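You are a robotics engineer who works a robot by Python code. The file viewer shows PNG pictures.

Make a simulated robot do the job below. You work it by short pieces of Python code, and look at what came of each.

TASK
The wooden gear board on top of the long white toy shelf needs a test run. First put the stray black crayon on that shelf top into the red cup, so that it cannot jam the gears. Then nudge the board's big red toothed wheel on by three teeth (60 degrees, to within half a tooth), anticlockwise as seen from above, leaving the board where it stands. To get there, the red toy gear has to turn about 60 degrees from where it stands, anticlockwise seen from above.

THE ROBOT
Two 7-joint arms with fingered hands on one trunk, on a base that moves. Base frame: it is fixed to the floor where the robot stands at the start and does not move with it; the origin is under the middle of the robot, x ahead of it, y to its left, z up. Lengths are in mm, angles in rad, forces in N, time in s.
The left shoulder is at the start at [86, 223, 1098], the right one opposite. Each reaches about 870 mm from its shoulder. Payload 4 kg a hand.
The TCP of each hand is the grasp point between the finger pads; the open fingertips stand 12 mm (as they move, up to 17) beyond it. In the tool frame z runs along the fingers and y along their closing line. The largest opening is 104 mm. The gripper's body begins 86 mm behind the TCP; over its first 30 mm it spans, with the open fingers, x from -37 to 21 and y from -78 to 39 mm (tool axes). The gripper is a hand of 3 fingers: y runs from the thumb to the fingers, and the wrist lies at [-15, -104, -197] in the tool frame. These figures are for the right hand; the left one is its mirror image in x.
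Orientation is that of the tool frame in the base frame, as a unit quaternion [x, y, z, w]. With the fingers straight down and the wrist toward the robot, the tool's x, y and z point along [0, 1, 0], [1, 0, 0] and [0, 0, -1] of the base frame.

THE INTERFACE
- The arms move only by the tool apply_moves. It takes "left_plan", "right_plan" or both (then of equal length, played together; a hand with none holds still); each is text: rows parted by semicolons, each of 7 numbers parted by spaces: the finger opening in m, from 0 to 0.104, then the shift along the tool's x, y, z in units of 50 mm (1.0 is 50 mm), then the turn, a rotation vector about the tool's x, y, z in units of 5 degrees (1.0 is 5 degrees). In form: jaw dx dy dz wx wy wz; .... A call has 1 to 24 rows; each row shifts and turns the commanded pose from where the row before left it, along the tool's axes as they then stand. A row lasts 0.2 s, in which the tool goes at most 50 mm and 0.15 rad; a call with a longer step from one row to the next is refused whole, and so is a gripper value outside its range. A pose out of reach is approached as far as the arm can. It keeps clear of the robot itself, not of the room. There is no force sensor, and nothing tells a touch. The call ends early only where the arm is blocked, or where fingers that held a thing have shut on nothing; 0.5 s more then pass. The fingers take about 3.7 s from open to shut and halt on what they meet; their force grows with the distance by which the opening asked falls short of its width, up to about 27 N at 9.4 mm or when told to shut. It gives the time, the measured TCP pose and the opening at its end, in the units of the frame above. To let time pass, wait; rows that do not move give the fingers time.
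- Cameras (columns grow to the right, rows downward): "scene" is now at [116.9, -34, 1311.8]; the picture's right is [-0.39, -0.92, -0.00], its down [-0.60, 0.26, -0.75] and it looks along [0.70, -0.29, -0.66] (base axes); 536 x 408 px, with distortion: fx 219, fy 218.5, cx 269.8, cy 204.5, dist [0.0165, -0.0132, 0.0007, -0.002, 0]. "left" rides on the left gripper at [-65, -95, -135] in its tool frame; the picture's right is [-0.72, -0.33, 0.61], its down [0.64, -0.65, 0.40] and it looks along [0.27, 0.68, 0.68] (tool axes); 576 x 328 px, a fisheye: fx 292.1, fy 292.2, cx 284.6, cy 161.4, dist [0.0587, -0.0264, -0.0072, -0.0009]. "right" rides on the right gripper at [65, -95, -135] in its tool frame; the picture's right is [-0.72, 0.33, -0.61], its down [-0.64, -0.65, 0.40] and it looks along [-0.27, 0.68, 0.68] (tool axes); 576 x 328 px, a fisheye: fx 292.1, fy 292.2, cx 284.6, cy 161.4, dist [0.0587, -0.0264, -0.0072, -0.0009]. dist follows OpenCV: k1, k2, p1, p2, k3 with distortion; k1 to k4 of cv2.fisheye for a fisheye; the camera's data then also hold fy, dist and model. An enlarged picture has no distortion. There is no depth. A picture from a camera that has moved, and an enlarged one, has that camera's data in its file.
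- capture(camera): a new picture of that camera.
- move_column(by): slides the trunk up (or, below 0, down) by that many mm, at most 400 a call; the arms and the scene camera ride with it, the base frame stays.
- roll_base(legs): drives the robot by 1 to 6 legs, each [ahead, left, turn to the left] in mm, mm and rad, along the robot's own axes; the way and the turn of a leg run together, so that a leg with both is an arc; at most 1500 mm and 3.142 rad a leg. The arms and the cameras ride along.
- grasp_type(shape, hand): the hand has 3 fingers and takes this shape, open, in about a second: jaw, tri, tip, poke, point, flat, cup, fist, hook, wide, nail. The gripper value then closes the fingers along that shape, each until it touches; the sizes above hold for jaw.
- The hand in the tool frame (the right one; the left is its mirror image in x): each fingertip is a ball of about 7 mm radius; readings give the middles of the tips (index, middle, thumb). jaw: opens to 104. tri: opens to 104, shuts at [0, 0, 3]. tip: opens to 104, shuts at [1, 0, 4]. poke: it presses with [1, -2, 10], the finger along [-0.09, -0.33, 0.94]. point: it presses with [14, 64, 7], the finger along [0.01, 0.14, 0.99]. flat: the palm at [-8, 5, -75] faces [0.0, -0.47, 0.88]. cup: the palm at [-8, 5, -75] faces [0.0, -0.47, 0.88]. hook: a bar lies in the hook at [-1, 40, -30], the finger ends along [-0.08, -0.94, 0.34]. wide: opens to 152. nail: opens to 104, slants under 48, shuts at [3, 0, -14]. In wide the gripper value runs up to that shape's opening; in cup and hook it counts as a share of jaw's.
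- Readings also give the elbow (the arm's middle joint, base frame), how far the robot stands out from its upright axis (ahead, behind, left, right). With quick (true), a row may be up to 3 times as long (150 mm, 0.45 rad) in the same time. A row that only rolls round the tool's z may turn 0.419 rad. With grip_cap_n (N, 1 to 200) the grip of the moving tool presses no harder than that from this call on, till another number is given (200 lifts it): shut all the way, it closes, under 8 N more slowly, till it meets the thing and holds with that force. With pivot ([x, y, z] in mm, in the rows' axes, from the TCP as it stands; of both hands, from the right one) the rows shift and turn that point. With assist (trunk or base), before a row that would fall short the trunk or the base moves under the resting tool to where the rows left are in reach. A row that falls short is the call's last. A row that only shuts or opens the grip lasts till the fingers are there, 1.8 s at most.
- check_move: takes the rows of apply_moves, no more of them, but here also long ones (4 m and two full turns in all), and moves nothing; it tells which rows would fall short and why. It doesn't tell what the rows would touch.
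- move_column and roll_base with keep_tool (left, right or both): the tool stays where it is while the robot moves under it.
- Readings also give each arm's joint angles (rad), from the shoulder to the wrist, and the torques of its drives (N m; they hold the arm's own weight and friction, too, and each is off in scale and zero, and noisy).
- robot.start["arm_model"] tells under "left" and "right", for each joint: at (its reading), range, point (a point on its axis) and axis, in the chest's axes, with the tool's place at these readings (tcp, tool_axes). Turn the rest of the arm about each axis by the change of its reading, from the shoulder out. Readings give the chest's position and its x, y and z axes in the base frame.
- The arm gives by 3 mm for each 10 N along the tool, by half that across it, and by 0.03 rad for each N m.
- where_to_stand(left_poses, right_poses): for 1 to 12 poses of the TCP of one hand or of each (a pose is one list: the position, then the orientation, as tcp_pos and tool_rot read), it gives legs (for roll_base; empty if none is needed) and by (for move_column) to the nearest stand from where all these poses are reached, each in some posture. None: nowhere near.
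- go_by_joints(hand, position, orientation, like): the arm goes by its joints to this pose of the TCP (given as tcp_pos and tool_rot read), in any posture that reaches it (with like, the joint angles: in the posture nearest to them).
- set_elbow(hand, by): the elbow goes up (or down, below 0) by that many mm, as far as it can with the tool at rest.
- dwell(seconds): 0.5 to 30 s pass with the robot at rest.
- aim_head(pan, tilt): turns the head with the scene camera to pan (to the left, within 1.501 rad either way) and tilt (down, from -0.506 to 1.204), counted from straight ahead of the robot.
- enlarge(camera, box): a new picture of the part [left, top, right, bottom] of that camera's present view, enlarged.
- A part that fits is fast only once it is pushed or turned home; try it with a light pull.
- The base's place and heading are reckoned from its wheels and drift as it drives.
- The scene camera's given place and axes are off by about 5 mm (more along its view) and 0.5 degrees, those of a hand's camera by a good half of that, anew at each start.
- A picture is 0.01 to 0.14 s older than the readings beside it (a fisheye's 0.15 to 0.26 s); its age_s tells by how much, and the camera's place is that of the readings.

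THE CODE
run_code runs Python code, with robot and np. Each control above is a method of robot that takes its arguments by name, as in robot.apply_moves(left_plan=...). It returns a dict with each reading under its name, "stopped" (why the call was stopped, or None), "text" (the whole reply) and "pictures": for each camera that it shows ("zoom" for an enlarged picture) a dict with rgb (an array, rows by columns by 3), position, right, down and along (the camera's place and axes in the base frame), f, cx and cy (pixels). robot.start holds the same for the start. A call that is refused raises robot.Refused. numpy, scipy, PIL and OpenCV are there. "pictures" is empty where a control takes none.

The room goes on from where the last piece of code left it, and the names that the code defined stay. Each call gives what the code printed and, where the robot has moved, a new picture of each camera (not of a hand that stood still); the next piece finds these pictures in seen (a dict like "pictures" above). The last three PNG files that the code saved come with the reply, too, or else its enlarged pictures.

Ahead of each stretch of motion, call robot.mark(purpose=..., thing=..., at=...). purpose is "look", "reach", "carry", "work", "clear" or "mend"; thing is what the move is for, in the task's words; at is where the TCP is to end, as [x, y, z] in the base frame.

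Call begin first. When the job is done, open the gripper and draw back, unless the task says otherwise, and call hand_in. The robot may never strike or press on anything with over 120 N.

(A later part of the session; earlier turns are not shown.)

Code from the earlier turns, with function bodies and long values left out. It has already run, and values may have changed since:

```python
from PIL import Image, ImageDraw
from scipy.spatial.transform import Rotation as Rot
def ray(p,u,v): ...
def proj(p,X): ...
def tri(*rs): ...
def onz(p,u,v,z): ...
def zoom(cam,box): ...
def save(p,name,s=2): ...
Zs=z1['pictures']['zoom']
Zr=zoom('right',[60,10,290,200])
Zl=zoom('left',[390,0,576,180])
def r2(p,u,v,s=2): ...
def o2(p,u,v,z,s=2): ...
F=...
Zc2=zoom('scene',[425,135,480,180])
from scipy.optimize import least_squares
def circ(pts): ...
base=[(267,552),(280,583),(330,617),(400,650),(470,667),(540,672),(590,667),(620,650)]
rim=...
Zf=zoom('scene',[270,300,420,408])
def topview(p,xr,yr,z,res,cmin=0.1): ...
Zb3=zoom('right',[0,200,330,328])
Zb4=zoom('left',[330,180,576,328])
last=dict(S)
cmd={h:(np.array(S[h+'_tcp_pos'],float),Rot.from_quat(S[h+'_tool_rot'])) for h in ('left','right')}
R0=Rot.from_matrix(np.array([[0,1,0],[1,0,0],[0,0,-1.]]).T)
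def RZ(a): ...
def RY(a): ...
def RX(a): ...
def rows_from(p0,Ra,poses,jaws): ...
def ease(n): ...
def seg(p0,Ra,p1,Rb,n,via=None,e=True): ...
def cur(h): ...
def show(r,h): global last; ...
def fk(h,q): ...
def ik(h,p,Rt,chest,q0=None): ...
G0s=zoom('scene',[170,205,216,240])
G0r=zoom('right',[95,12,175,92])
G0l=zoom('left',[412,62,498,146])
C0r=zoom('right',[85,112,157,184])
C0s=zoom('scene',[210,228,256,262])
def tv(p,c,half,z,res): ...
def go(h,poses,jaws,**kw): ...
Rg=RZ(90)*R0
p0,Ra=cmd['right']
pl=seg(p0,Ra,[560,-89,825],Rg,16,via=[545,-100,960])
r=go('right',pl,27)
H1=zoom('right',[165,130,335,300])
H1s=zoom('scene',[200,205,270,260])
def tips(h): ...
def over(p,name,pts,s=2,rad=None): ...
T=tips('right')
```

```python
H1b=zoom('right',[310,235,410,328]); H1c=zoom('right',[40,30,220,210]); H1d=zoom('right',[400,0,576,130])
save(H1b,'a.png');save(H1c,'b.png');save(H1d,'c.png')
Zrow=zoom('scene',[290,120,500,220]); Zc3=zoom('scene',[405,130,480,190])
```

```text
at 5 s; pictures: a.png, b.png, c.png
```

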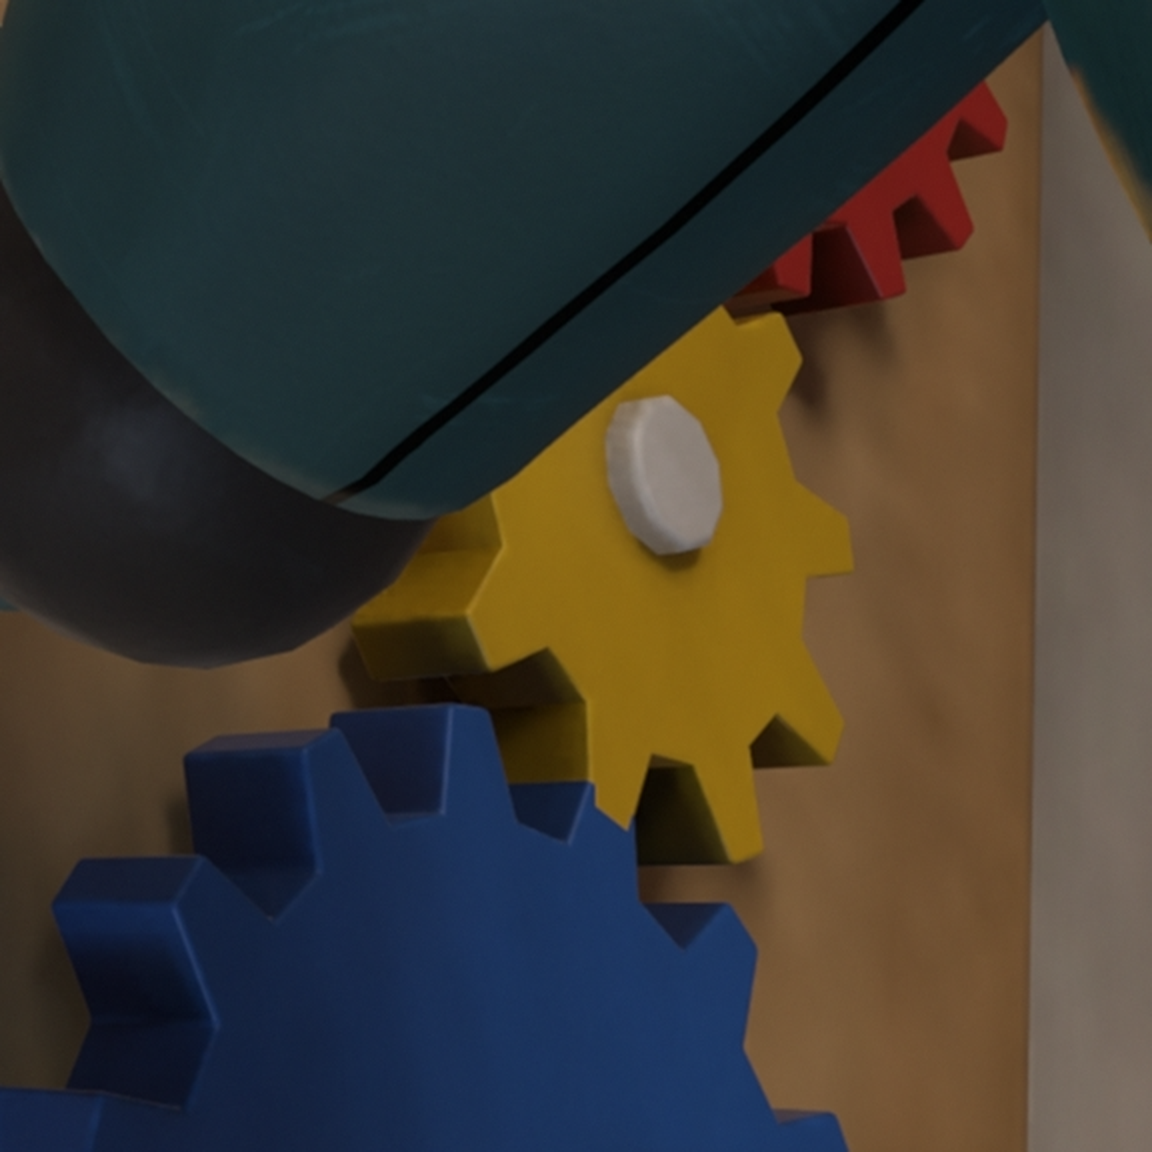

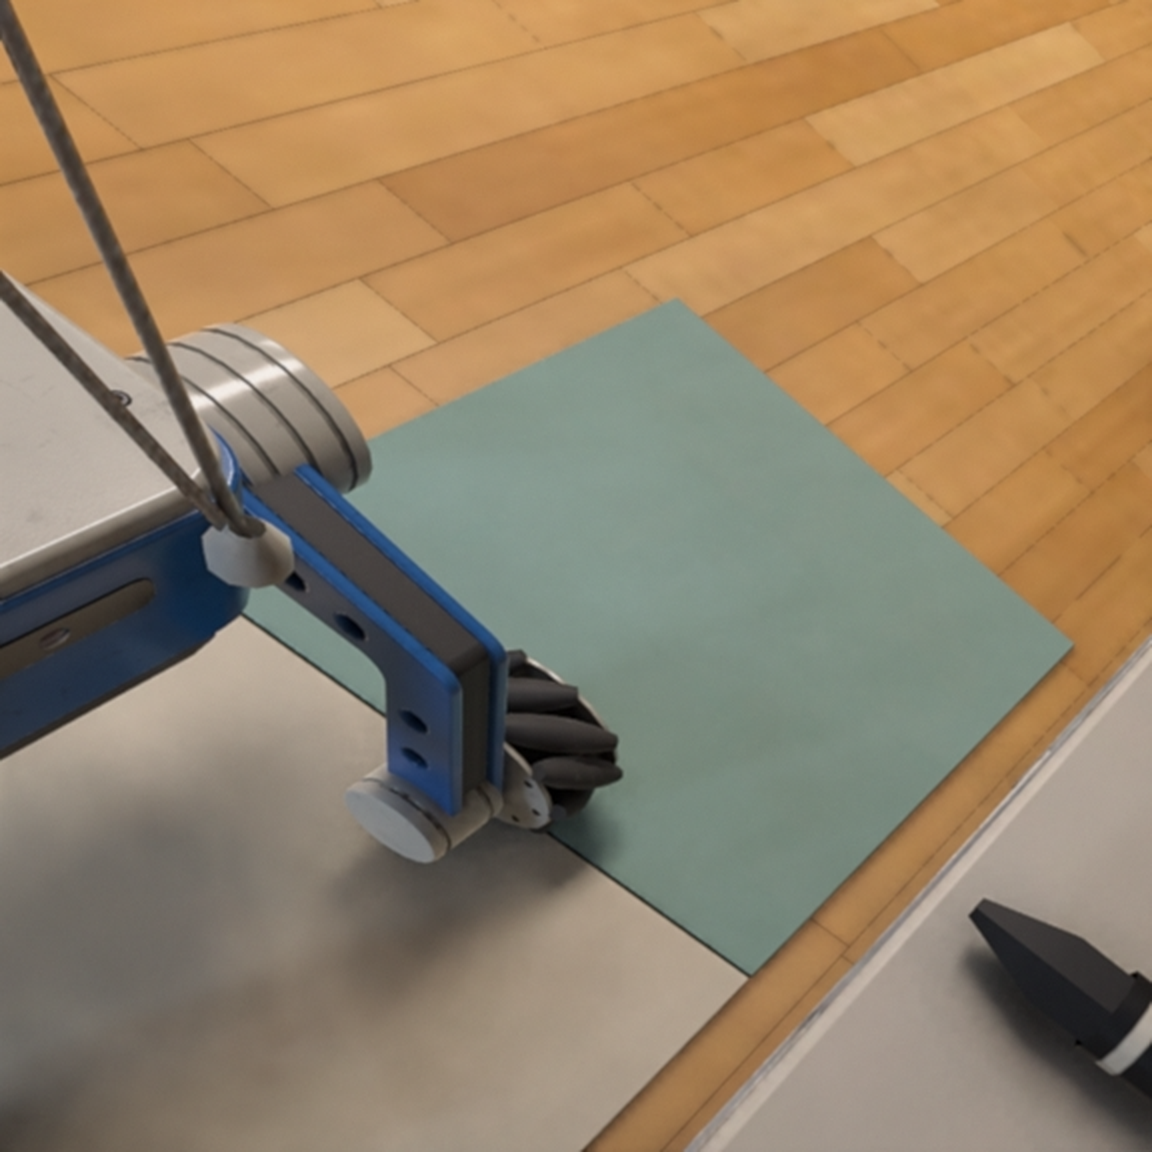

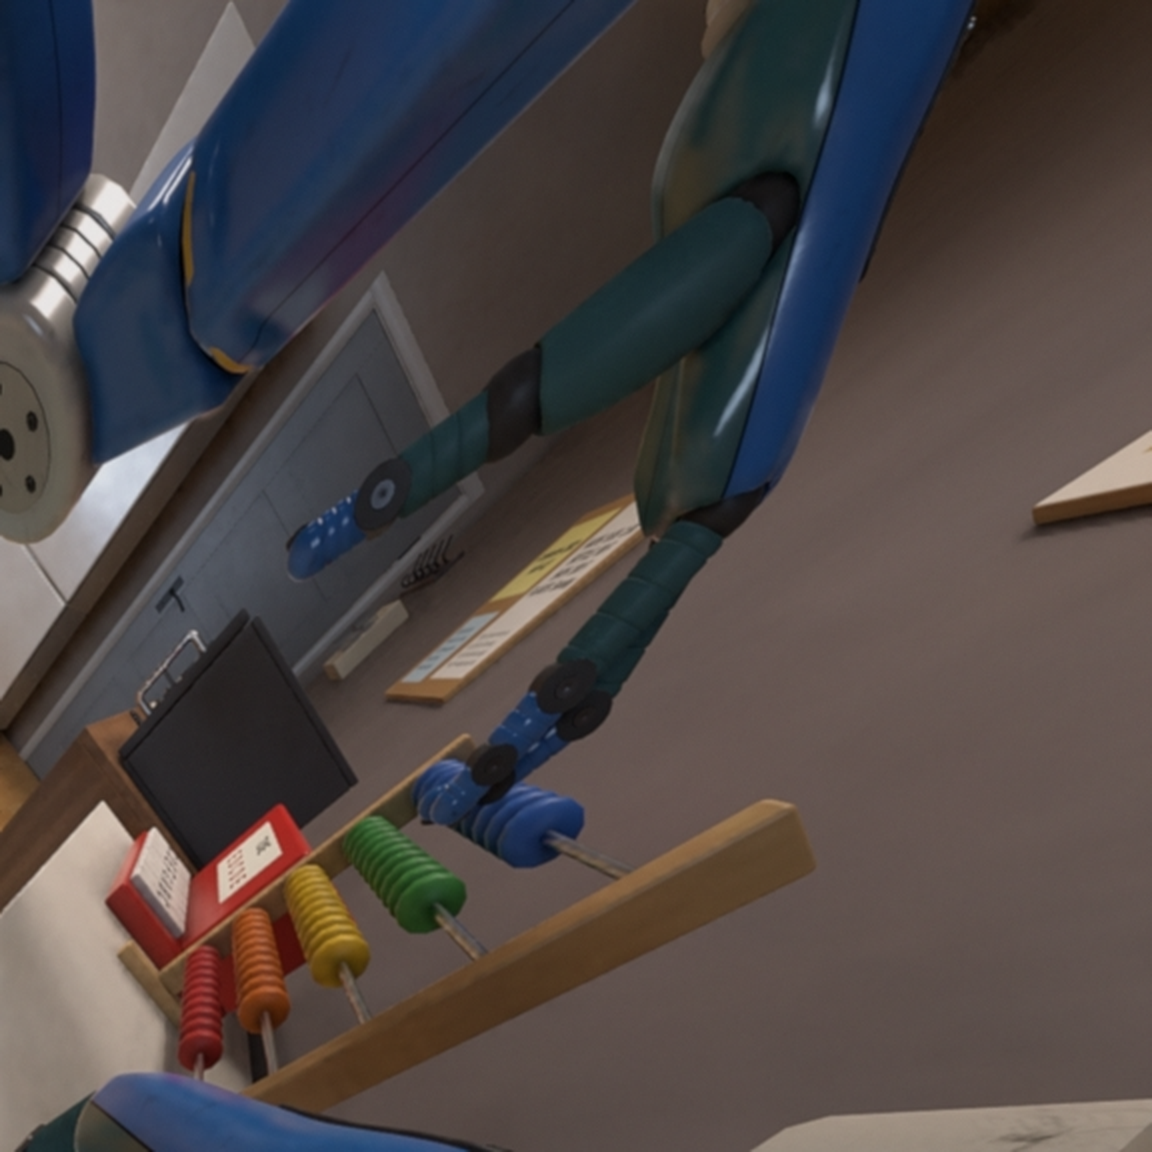

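```python
obs=[]
for k in ('redax','yel','blue','green','pegtop','tip'):
    for c,p,uv in zip('SRL',(Zs,Zr,Zl),F[k]): obs.append((k,c,p,uv))
obs+=[('tip','R',H1,(163,317)),('tip','S',H1s,(561,755)),('yel','R',H1b,(676,472)),
('m1','R',H1c,(677,298)),('m1','L',Zb4,(394,973)),('m2','R',H1c,(1073,646)),('m2','L',Zb4,(165,453)),
('m3','R',H1c,(749,975)),('m3','L',Zb4,(424,331)),('m3','R',Zb3,(283,376)),
('m4','L',Zb4,(787,159)),('m4','R',Zb3,(617,561)),('m4','S',Zf,(112,327)),('m5','R',Zb3,(869,700)),('m5','S',Zf,(604,92)),
('idx','R',H1,(912,314)),('idx','S',H1s,(342,425)),('wb','R',H1d,(1033,510)),('wb','L',Zl,(177,583))]
known={'idx':T[0]}
def corr(p,x):
    q=dict(p);M=np.stack([p['right'],p['down'],p['along']],1)
    q['position']=p['position']+M@x[:3];M2=M@Rot.from_rotvec(x[3:]/1000).as_matrix()
    q['right'],q['down'],q['along']=M2.T;return q
def BA(obs,known):
    names=sorted({o[0] for o in obs})
    X0=np.concatenate([tri(*[r2(o[2],*o[3]) for o in obs if o[0]==n])[0] if n not in known else known[n] for n in names])
    def f(x):
        cs={c:x[6*i:6*i+6] for i,c in enumerate('SRL')};X=dict(zip(names,x[18:].reshape(-1,3)));res=[]
        for n,c,p,uv in obs:
            o,d=r2(corr(p,cs[c]),*uv);v=X[n]-o
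            res+=list(np.cross(v,d)/np.hypot(0.4,0.0012*np.linalg.norm(v)))
        res+=list(cs['S']/[4,4,7,7,7,7])+list(cs['R']/[2.5,2.5,3.5,4,4,4])+list(cs['L']/[2.5,2.5,3.5,4,4,4])
        for n in names:
            if n in known: res+=list((X[n]-known[n])/0.6)
            if n[0]=='m': res.append((X[n][2]-3)/3)
        return np.array(res)
    r=least_squares(f,np.r_[np.zeros(18),X0]);sd=np.sqrt(np.diag(np.linalg.inv(r.jac.T@r.jac)))
    print('cost',r.cost,len(r.fun));cs={c:r.x[6*i:6*i+6] for i,c in enumerate('SRL')};print(cs)
    X=dict(zip(names,r.x[18:].reshape(-1,3)))
    for n,s in zip(names,sd[18:].reshape(-1,3)):print(n,X[n],s)
    return cs,X
CS,X=BA(obs,known)
save(Zrow,'a.png');save(Zc3,'b.png')
zc=X['tip'][2]
Image.fromarray(np.hstack([tv(corr(p,CS[c]),(550,-89),62,zc,0.25) for p,c in ((H1s,'S'),(Zl,'L'),(H1,'R'))])).save('c.png')
```

```text
cost 114.86834985704382 137
{'S': array([ -0. ,   1.8, -10.5,   4.4,  -1.9,  -6.3]), 'R': array([-1. ,  2.1, -8.4,  0.4,  7.2, -3.3]), 'L': array([-6.5,  0.7,  8. ,  3.1,  7.7, -8.8])}
blue [ 680.4 -135.2  805.2] [1.5 0.9 1.7]
green [ 680.4 -204.8  804.8] [1.5 1.  1.8]
idx [559.9 -67.1 836.6] [0.5 0.5 0.6]
m1 [ 12.9 640.4   5.1] [2.8 3.  2.8]
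m2 [458.  633.1   7. ] [2.3 2.8 2.8]
m3 [453.  192.1   2.8] [1.3 1.4 2.7]
m4 [ 448.4 -261.6    1.7] [1.4 1.5 2.8]
m5 [ 446.3 -715.9    3. ] [2.3 2.5 3. ]
pegtop [676.7  35.6 839.5] [1.6 0.9 1.7]
redax [678.3   7.3 808.2] [1.5 0.9 1.8]
tip [506.9 -88.7 780.6] [0.5 0.5 1.2]
wb [ 600.4   70.8 1091.2] [1.1 1.3 1.3]
yel [680.6 -66.8 807.9] [1.1 0.8 1.2]
at 5 s; pictures: a.png, b.png, c.png
```

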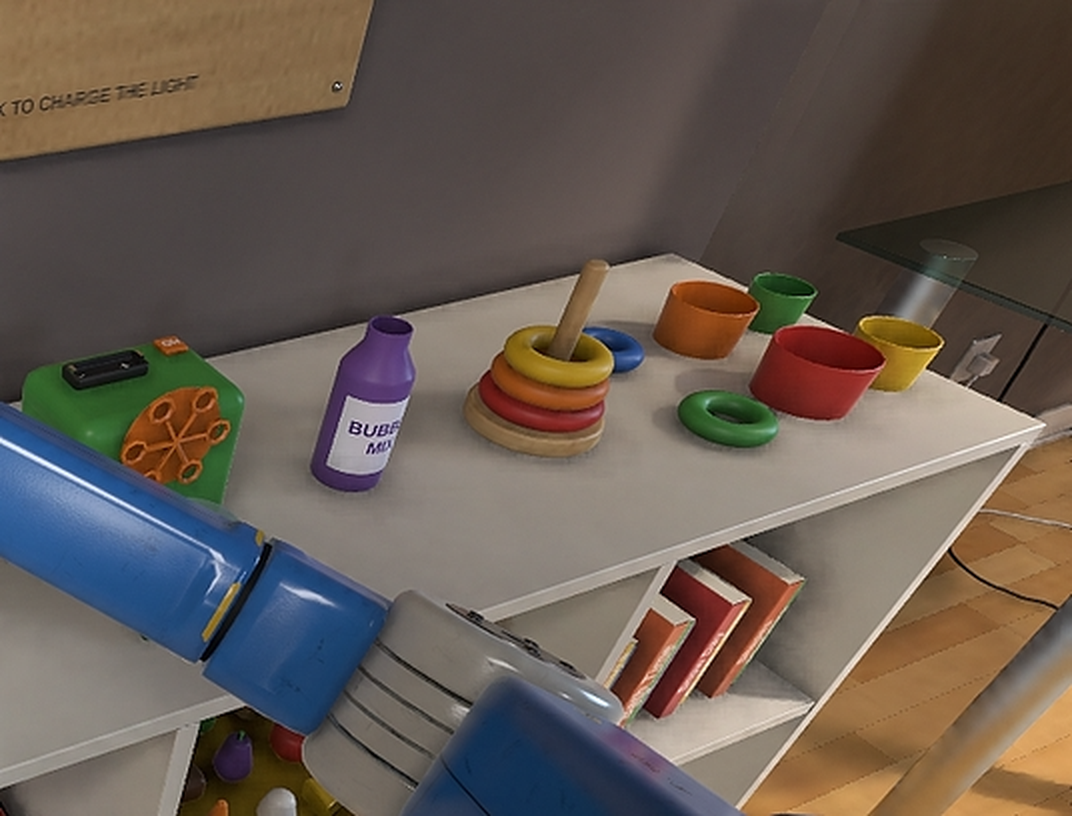

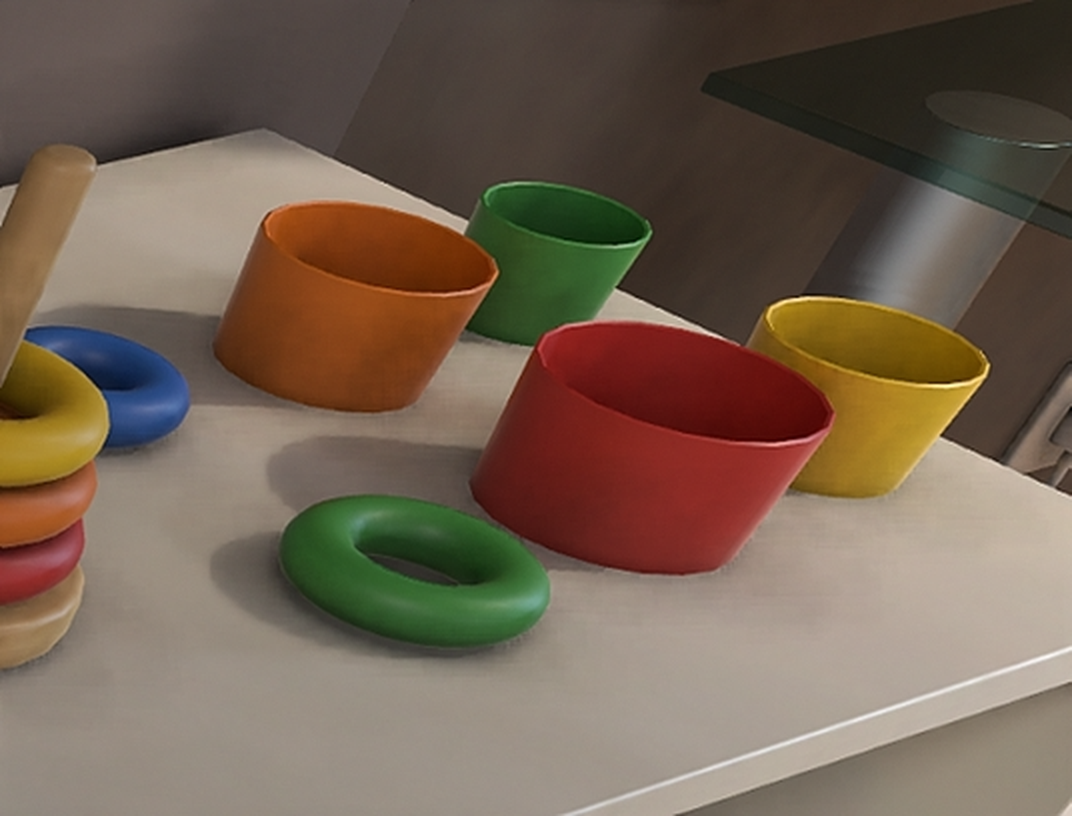

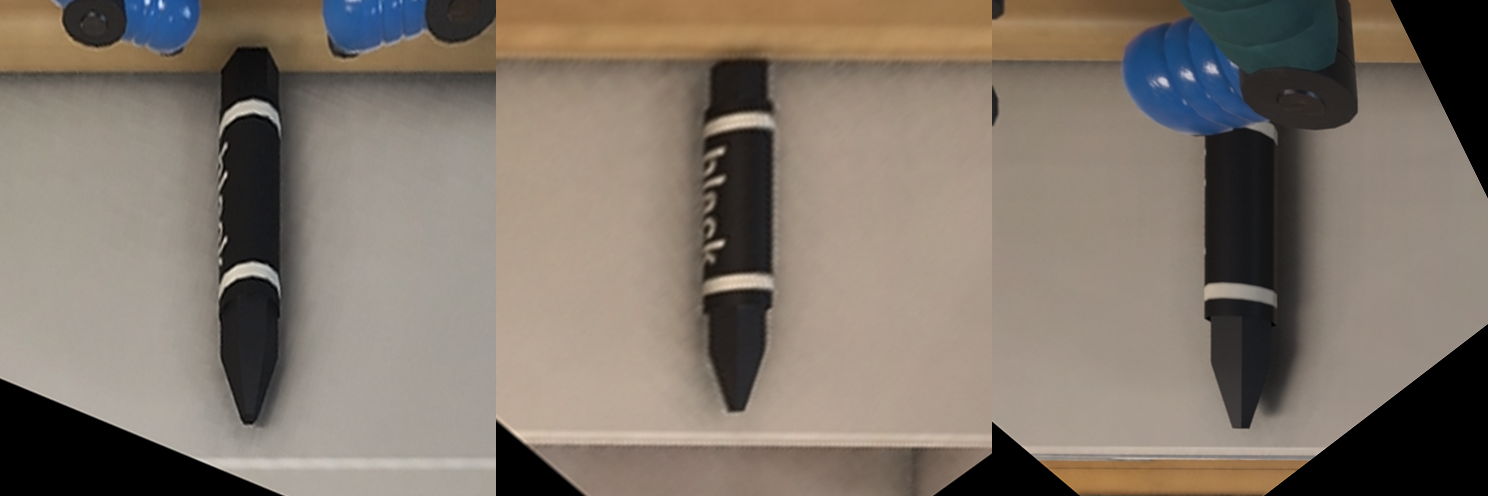

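```python
obs=[o for o in obs if o[0]!='wb']
CS,X=BA(obs,known)
zc=X['tip'][2]
Image.fromarray(np.hstack([tv(corr(p,CS[c]),(550,-89),62,zc,0.25) for p,c in ((H1s,'S'),(Zl,'L'),(H1,'R'))])).save('c.png')
for z in (774,776,778,780,782):
    print(z,'front edge',o2(corr(Zs,CS['S']),700,660,z),o2(corr(Zr,CS['R']),330,922,z),o2(corr(Zl,CS['L']),970,1049,z),'board foot',o2(corr(H1,CS['R']),870,525,z),o2(corr(H1,CS['R']),622,1150,z),o2(corr(H1s,CS['S']),700,380,z))
```

```text
cost 5.19672606639024 131
{'S': array([-0.5, -1.1,  0. ,  0.5, -0.2, -2.8]), 'R': array([-0.7,  1.9, -1. , -0.7,  2.6, -2.6]), 'L': array([-1.6, -3.2, -0.4,  2.6, -0.7, -5.4])}
blue [ 674.  -136.9  811.8] [1.5 0.8 1.7]
green [ 673.1 -204.2  812.2] [1.6 1.  1.8]
idx [559.3 -67.8 836.8] [0.5 0.5 0.6]
m1 [ 10.5 642.5   2.5] [2.8 3.  2.8]
m2 [456.8 636.2   3.2] [2.3 2.8 2.8]
m3 [452.8 192.5   2.4] [1.3 1.4 2.7]
m4 [ 449.4 -260.2    3.2] [1.4 1.5 2.8]
m5 [ 447.3 -711.7    2.9] [2.3 2.5 3. ]
pegtop [673.5  29.9 842.6] [1.6 1.  1.7]
redax [674.5   2.2 812.2] [1.5 0.9 1.8]
tip [506.1 -91.1 787.2] [0.5 0.5 1.2]
yel [673.6 -69.8 812.5] [1.2 0.8 1.3]
774 front edge [ 505.2 -116.3  774. ] [502.9 -87.  774. ] [ 500.6 -110.9  774. ] board foot [598.9 -42.6 774. ] [ 599.1 -128.7  774. ] [ 599.8 -148.9  774. ]
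776 front edge [ 503.8 -115.9  776. ] [502.2 -87.4 776. ] [ 500.3 -109.6  776. ] board foot [597.8 -44.2 776. ] [ 598.  -129.3  776. ] [ 598.  -148.4  776. ]
778 front edge [ 502.3 -115.6  778. ] [501.5 -87.8 778. ] [ 500.1 -108.4  778. ] board foot [596.7 -45.7 778. ] [ 596.9 -129.9  778. ] [ 596.2 -148.   778. ]
780 front edge [ 500.9 -115.3  780. ] [500.8 -88.2 780. ] [ 499.9 -107.1  780. ] board foot [595.6 -47.3 780. ] [ 595.7 -130.5  780. ] [ 594.5 -147.6  780. ]
782 front edge [ 499.5 -115.   782. ] [500.1 -88.6 782. ] [ 499.7 -105.9  782. ] board foot [594.5 -48.9 782. ] [ 594.6 -131.2  782. ] [ 592.7 -147.1  782. ]
at 5 s; pictures: c.png
```

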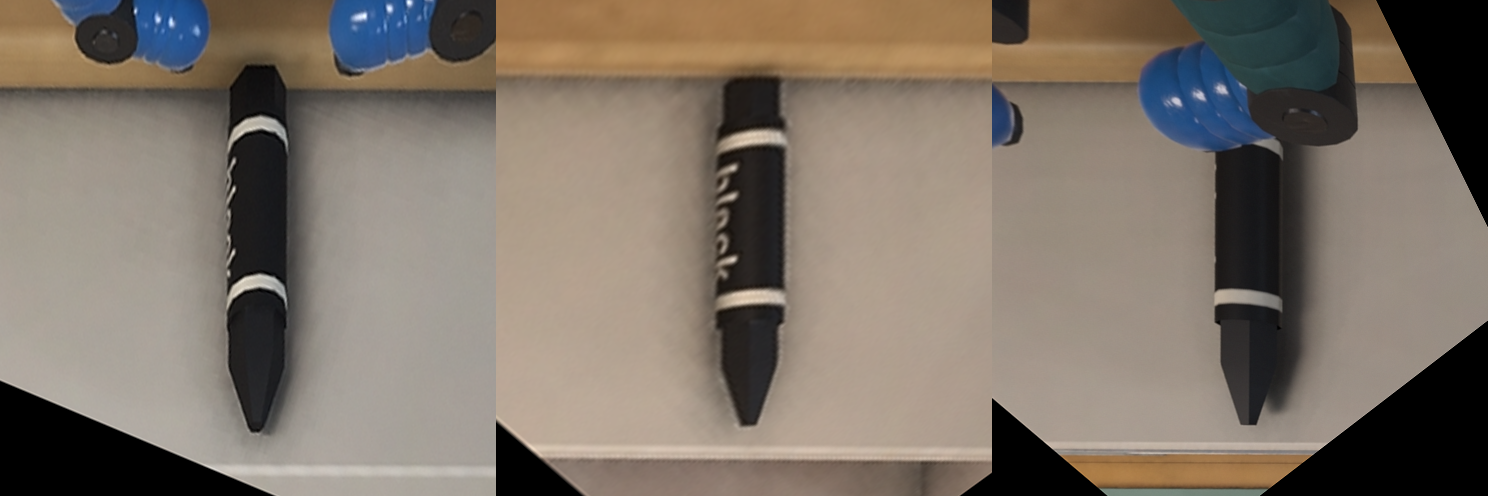

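```python
p0,Ra=cmd['right']
pl=seg(p0,Ra,[562,-91.1,781],Rg,5,via=[562,-91.1,805])+[(np.array([562,-91.1,z]),Rg) for z in (778.3,776)]
r=go('right',pl,27)
T=tips('right');print(T)
H2=zoom('right',[185,110,355,280]); H2s=zoom('scene',[205,220,265,265])
over(corr(H2,CS['R']),'a.png',T,rad=7);over(corr(H2s,CS['S']),'b.png',T,rad=7)
```

```text
stopped None
  time_s 7.0
  right_tcp_pos [562.6, -90.9, 773.6]
  right_tool_rot [0.0, 1.0, -0.002, 0.0]
  right_grip_width 27.2
  right_fingertips [[1.6, 21.9, -14.1], [-9.2, -3.7, -47.3], [2.1, -21.0, -15.4]]
  right_joint angles [0.778, 0.635, -0.648, 1.438, 1.473, -1.342, -0.944]
  right_joint torques [15.19, 5.25, 6.79, 3.57, 0.6, 0.27, 0.02]
  right_elbow [317.5, -366.6, 931.1]
  chest position [-9.7, 0.2, 1094.9]
  robot x, y, heading [3.0, -0.1, 0.0]
[[ 561.   -68.9  787.6]
 [ 571.8  -94.4  820.9]
 [ 560.5 -111.8  789.1]]
at 7 s; pictures: scene, right, a.png, b.png
```

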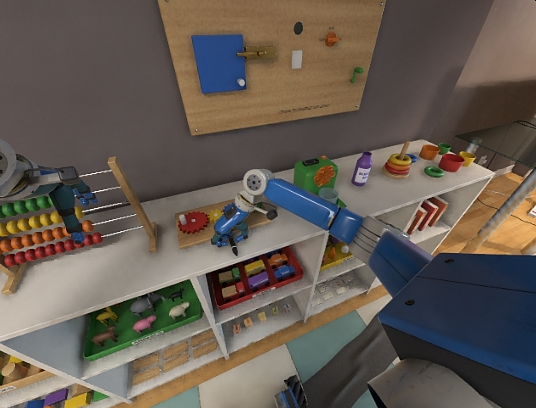

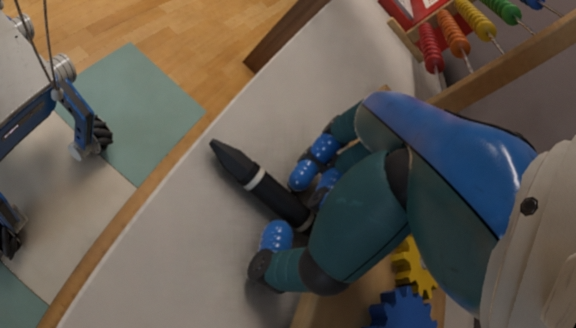

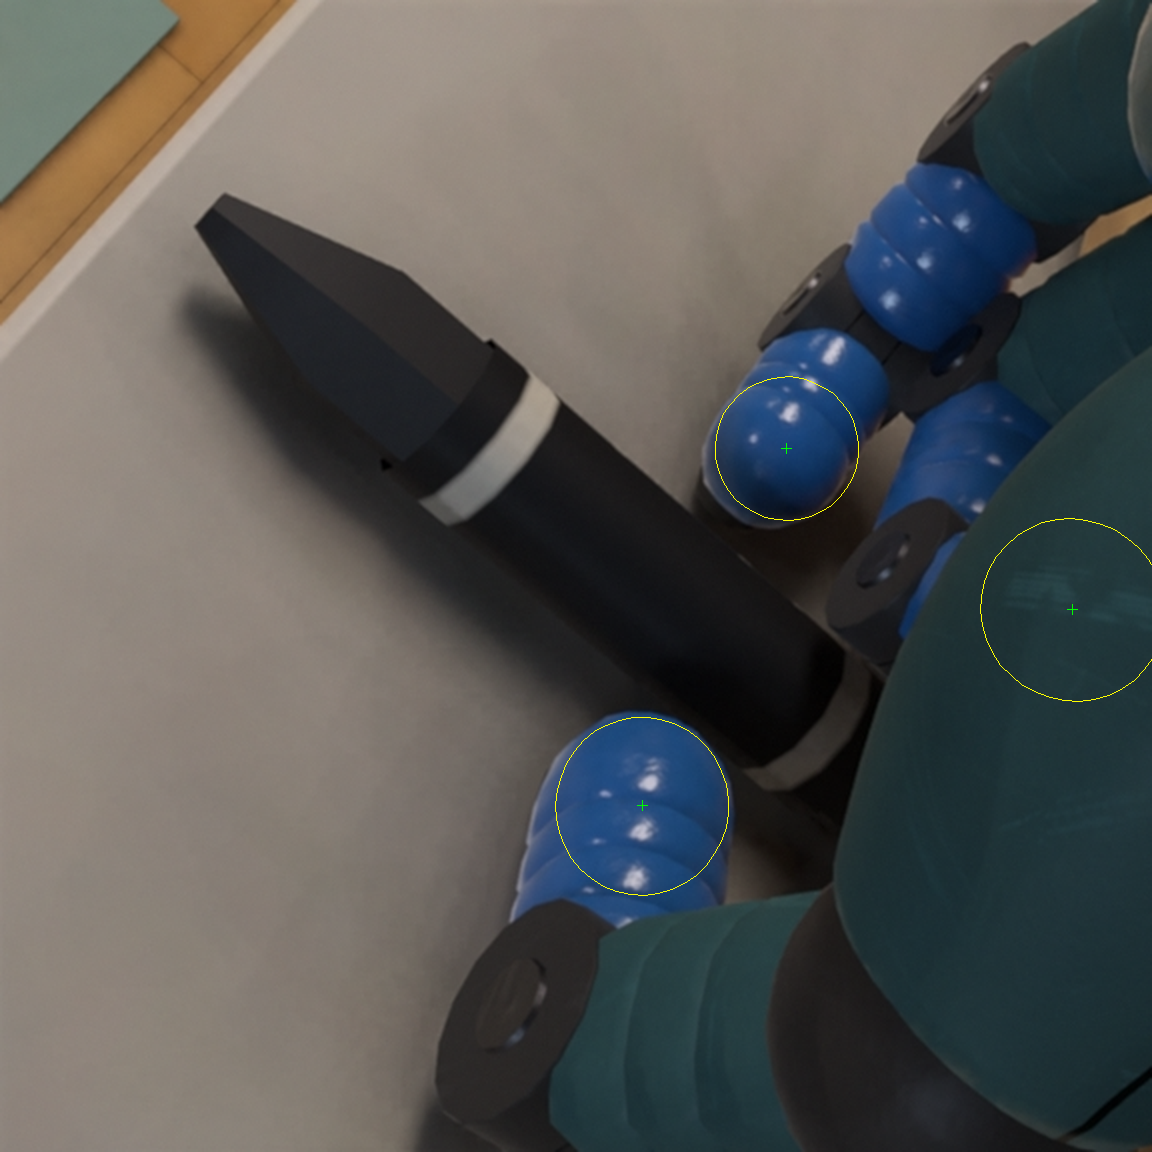

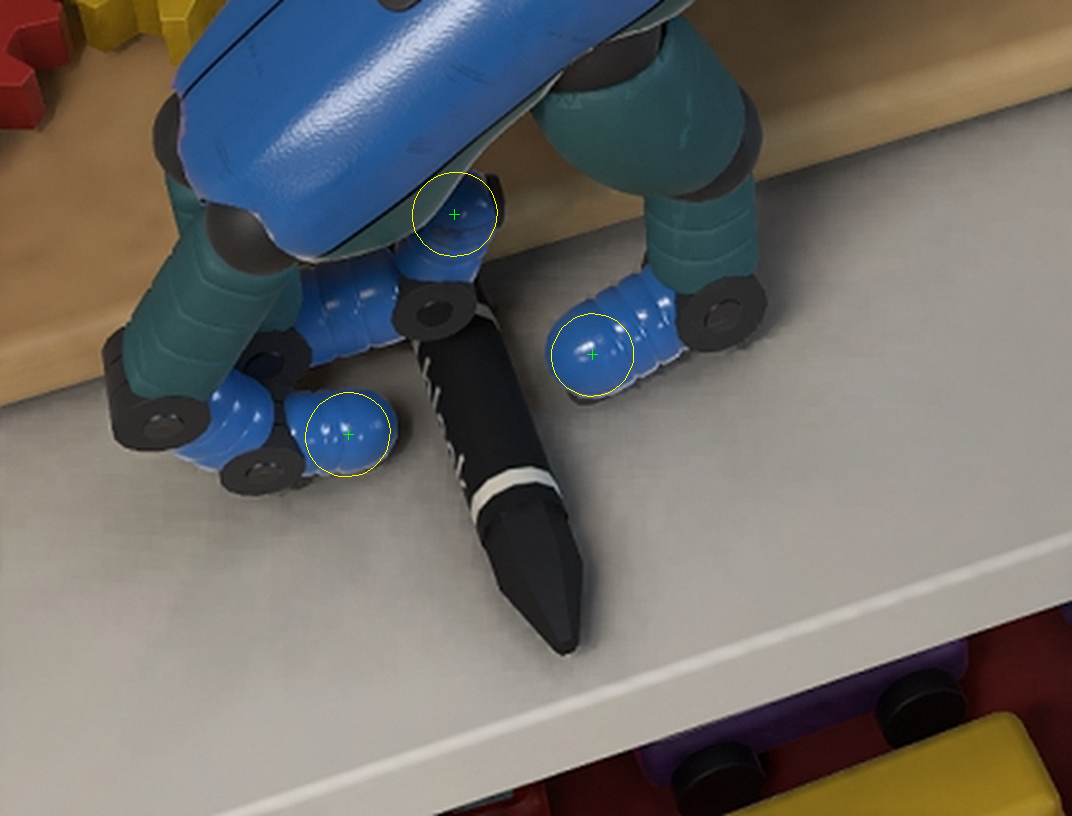

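```python
obs+=[('tip','R',H2,(209,210)),('c1','R',H1,(318,360)),('c1','R',H2,(402,270)),('c2','R',H1,(399,409)),('c2','R',H2,(492,340)),('c3','R',H1,(366,561)),('c3','R',H2,(450,525)),('c4','R',H1,(429,430)),('c4','R',H2,(530,373)),('c5','R',H1,(308,514)),('c5','R',H2,(380,465))]
CS,X=BA(obs,known)
```

```text
cost 22.482135346686146 164
{'S': array([ 0.5, -1. , -0.1,  0.4, -1.2, -1.7]), 'R': array([ 0. ,  2.6, -0.5,  0.2,  1.3, -1.3]), 'L': array([-1.7, -3.5, -0.7,  1.9, -1.1, -5.2])}
blue [ 674.4 -137.3  811.3] [1.5 0.8 1.7]
c1 [521.3 -84.4 787.9] [0.7 2.2 3.1]
c2 [532.1 -81.  784.7] [0.9 2.3 3.1]
c3 [540.3 -92.9 775.3] [1.1 2.2 3.6]
c4 [536.7 -80.3 783.9] [1.  2.3 3.1]
c5 [532.  -92.7 775.4] [0.9 2.3 3.7]
green [ 673.4 -204.6  811.8] [1.6 1.  1.8]
idx [559.7 -68.  836.8] [0.5 0.5 0.6]
m1 [  9.3 643.3   2.5] [2.8 3.  2.8]
m2 [456.  637.1   2.9] [2.3 2.8 2.8]
m3 [452.3 193.1   2.5] [1.3 1.4 2.7]
m4 [ 449.4 -259.2    3.6] [1.4 1.5 2.8]
m5 [ 447.4 -710.1    2.9] [2.2 2.5 3. ]
pegtop [674.   29.8 842.3] [1.6 1.  1.7]
redax [674.9   2.  811.9] [1.5 0.9 1.8]
tip [506.1 -91.4 786.8] [0.5 0.5 1.1]
yel [674.  -70.  812.2] [1.2 0.8 1.2]
at 7 s; pictures: none, as the robot has not moved
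```

```python
pg=(np.array([562,-91.3,774.2]),Rg)
r=go('right',[pg,pg,pg],[27,0,0],grip_cap_n=5)
T=tips('right');print(T)
H3=zoom('right',[185,110,355,280]); H3s=zoom('scene',[205,220,265,265])
over(corr(H3,CS['R']),'a.png',T,rad=7);over(corr(H3s,CS['S']),'b.png',T,rad=7)
```

```text
stopped None
  time_s 8.9
  right_tcp_pos [563.1, -91.2, 772.7]
  right_tool_rot [0.0, 1.0, -0.001, 0.0]
  right_grip_width 9.8
  right_fingertips [[3.7, 11.4, -13.7], [-9.2, -3.9, -53.1], [3.0, -13.8, -14.2]]
  right_joint angles [0.775, 0.635, -0.648, 1.44, 1.473, -1.342, -0.944]
  right_joint torques [13.95, 5.71, 5.46, 3.4, 0.27, 0.11, 0.03]
  right_elbow [314.3, -366.1, 929.0]
  chest position [-10.5, 0.0, 1094.6]
  robot x, y, heading [3.0, -0.1, 0.0]
[[ 559.4  -79.8  786.4]
 [ 572.3  -95.   825.8]
 [ 560.1 -105.   786.9]]
at 9 s; pictures: scene, right, a.png, b.png
```

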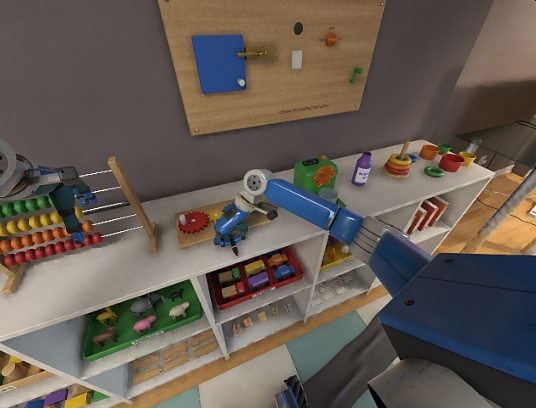

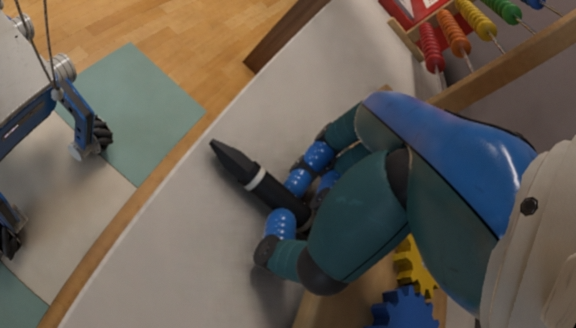

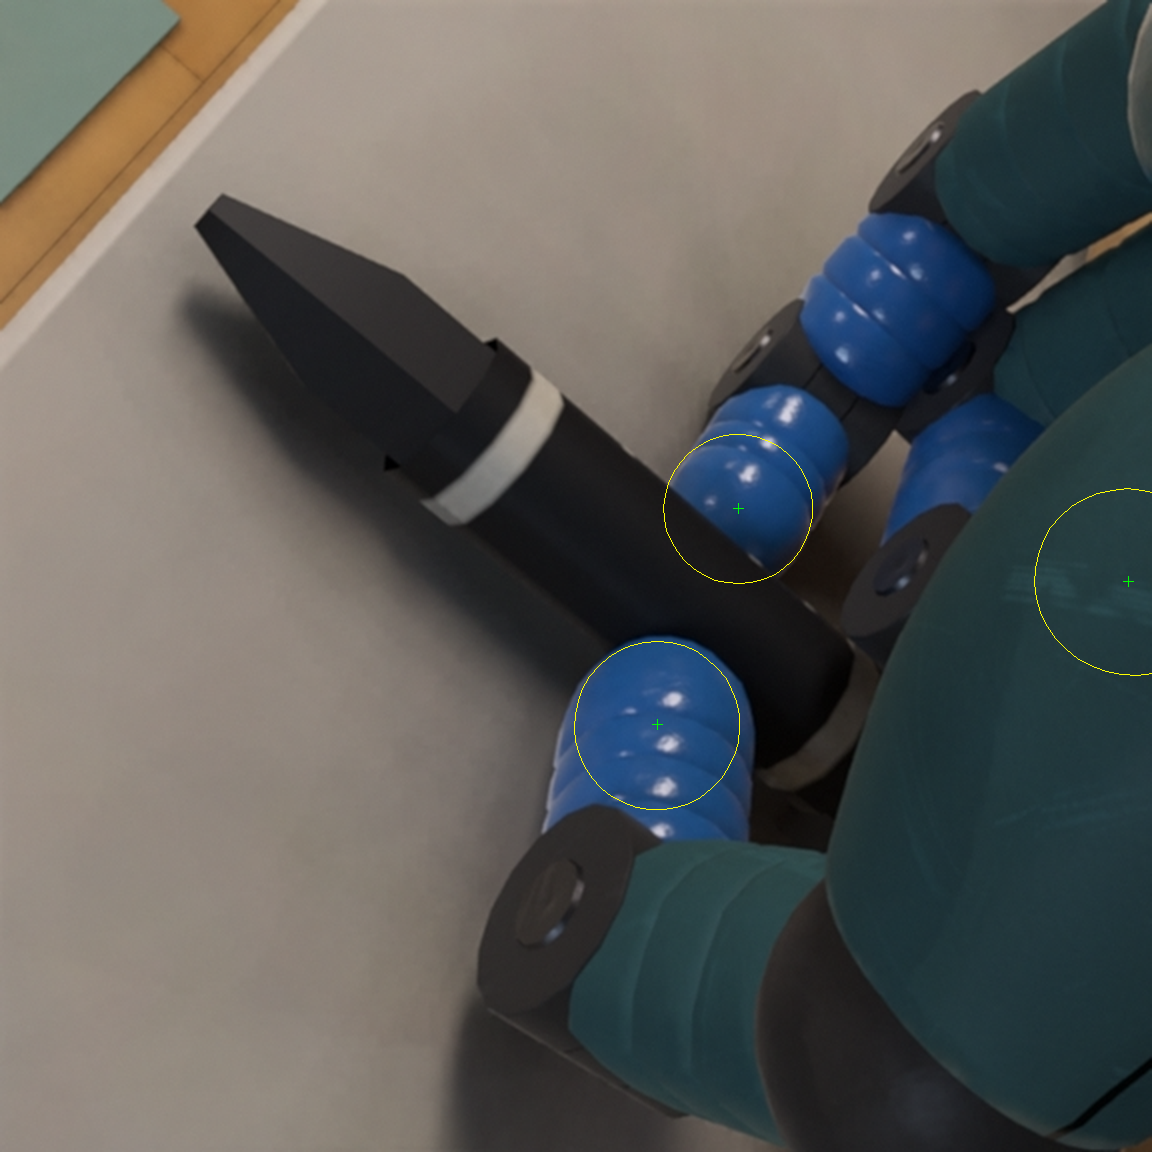

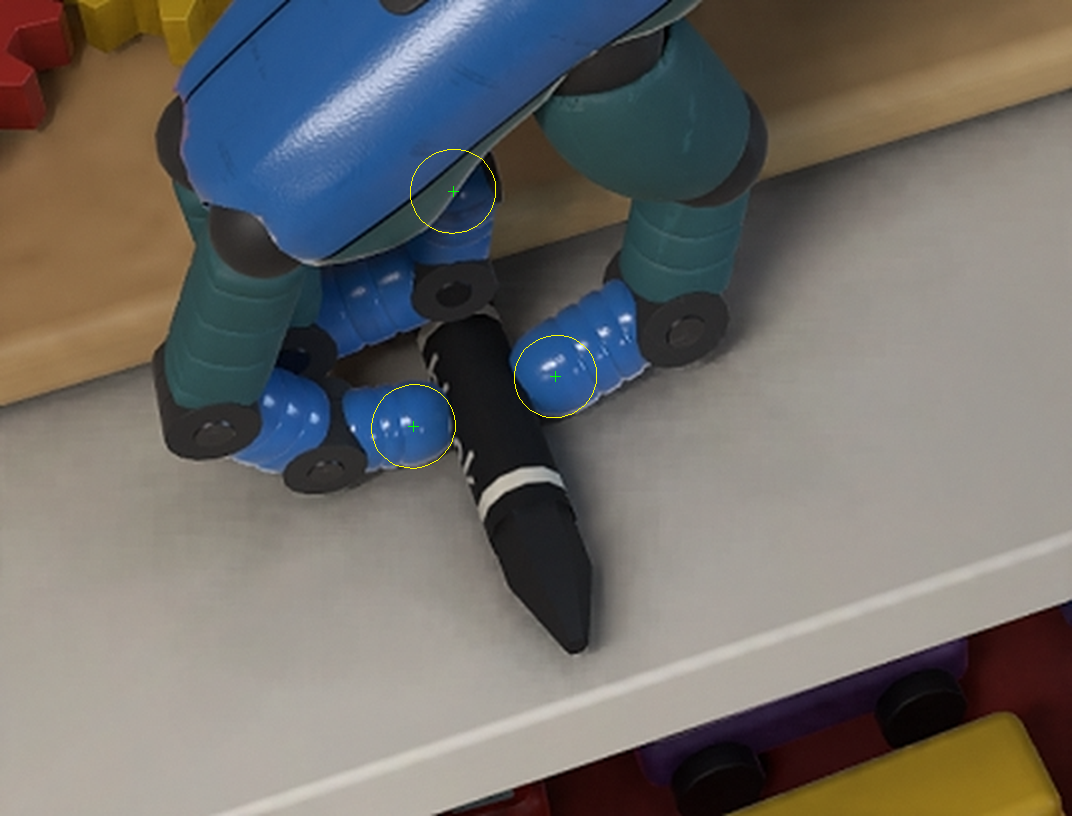

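```python
robot.mark(purpose='carry',thing='black crayon',at=[620,-1120,835])
pl=[(np.array([562-0.8*i,-91.3,774.2+8*i]),Rg) for i in range(1,7)]
r=go('right',pl,0)
T=tips('right');print(T)
H4=zoom('right',[185,110,355,280]); H4s=zoom('scene',[200,205,270,260])
over(corr(H4,CS['R']),'a.png',T,rad=7);over(corr(H4s,CS['S']),'b.png',T,rad=7)
Zrc=corr(Zrow,CS['S']);Zcc=corr(Zc2,CS['S'])
print('base',circ([o2(Zcc,*b,779.5) for b in base]))
for z in (826,830,834): print(z,circ([o2(Zcc,*b,z) for b in rim]))
b0=o2(Zrc,345,472,780);print('bottle',b0,[ (z,o2(Zrc,391,325,z)) for z in (900,920,940)])
b0=o2(Zrc,533,428,780);print('stacker',b0,[ (z,o2(Zrc,597,264,z)) for z in (900,920,940)])
```

```text
stopped None
  time_s 10.8
  right_tcp_pos [558.0, -92.9, 820.9]
  right_tool_rot [0.0, 1.0, -0.002, 0.001]
  right_grip_width 9.4
  right_fingertips [[3.7, 11.4, -13.7], [-9.2, -3.3, -57.3], [3.0, -13.8, -14.2]]
  right_joint angles [0.817, 0.674, -0.613, 1.517, 1.504, -1.401, -0.86]
  right_joint torques [15.5, 5.56, 6.79, 3.16, 0.43, 0.39, 0.14]
  right_elbow [322.8, -377.6, 945.6]
  chest position [-10.2, -0.2, 1094.5]
  robot x, y, heading [3.0, -0.1, 0.0]
[[ 554.3  -81.4  834.5]
 [ 567.1  -96.   878.2]
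 [ 555.  -106.6  835.1]]
base (array([  606.6, -1121.4,    38.8]), np.float64(0.7010783473862858))
826 (array([  610.4, -1130.5,    41.4]), np.float64(1.6117320619345818))
830 (array([  606.3, -1121.5,    41.1]), np.float64(1.5984840781750407))
834 (array([  602.3, -1112.5,    40.8]), np.float64(1.585236094411954))
bottle [ 672.3 -665.3  780. ] [(900, array([ 692.1, -687. ,  900. ])), (920, array([ 664.3, -655.4,  920. ])), (940, array([ 636.5, -623.8,  940. ]))]
stacker [ 661.9 -860.3  780. ] [(900, array([ 709.6, -922.3,  900. ])), (920, array([ 680.9, -879.3,  920. ])), (940, array([ 652.3, -836.3,  940. ]))]
at 11 s; pictures: scene, right, a.png, b.png
```

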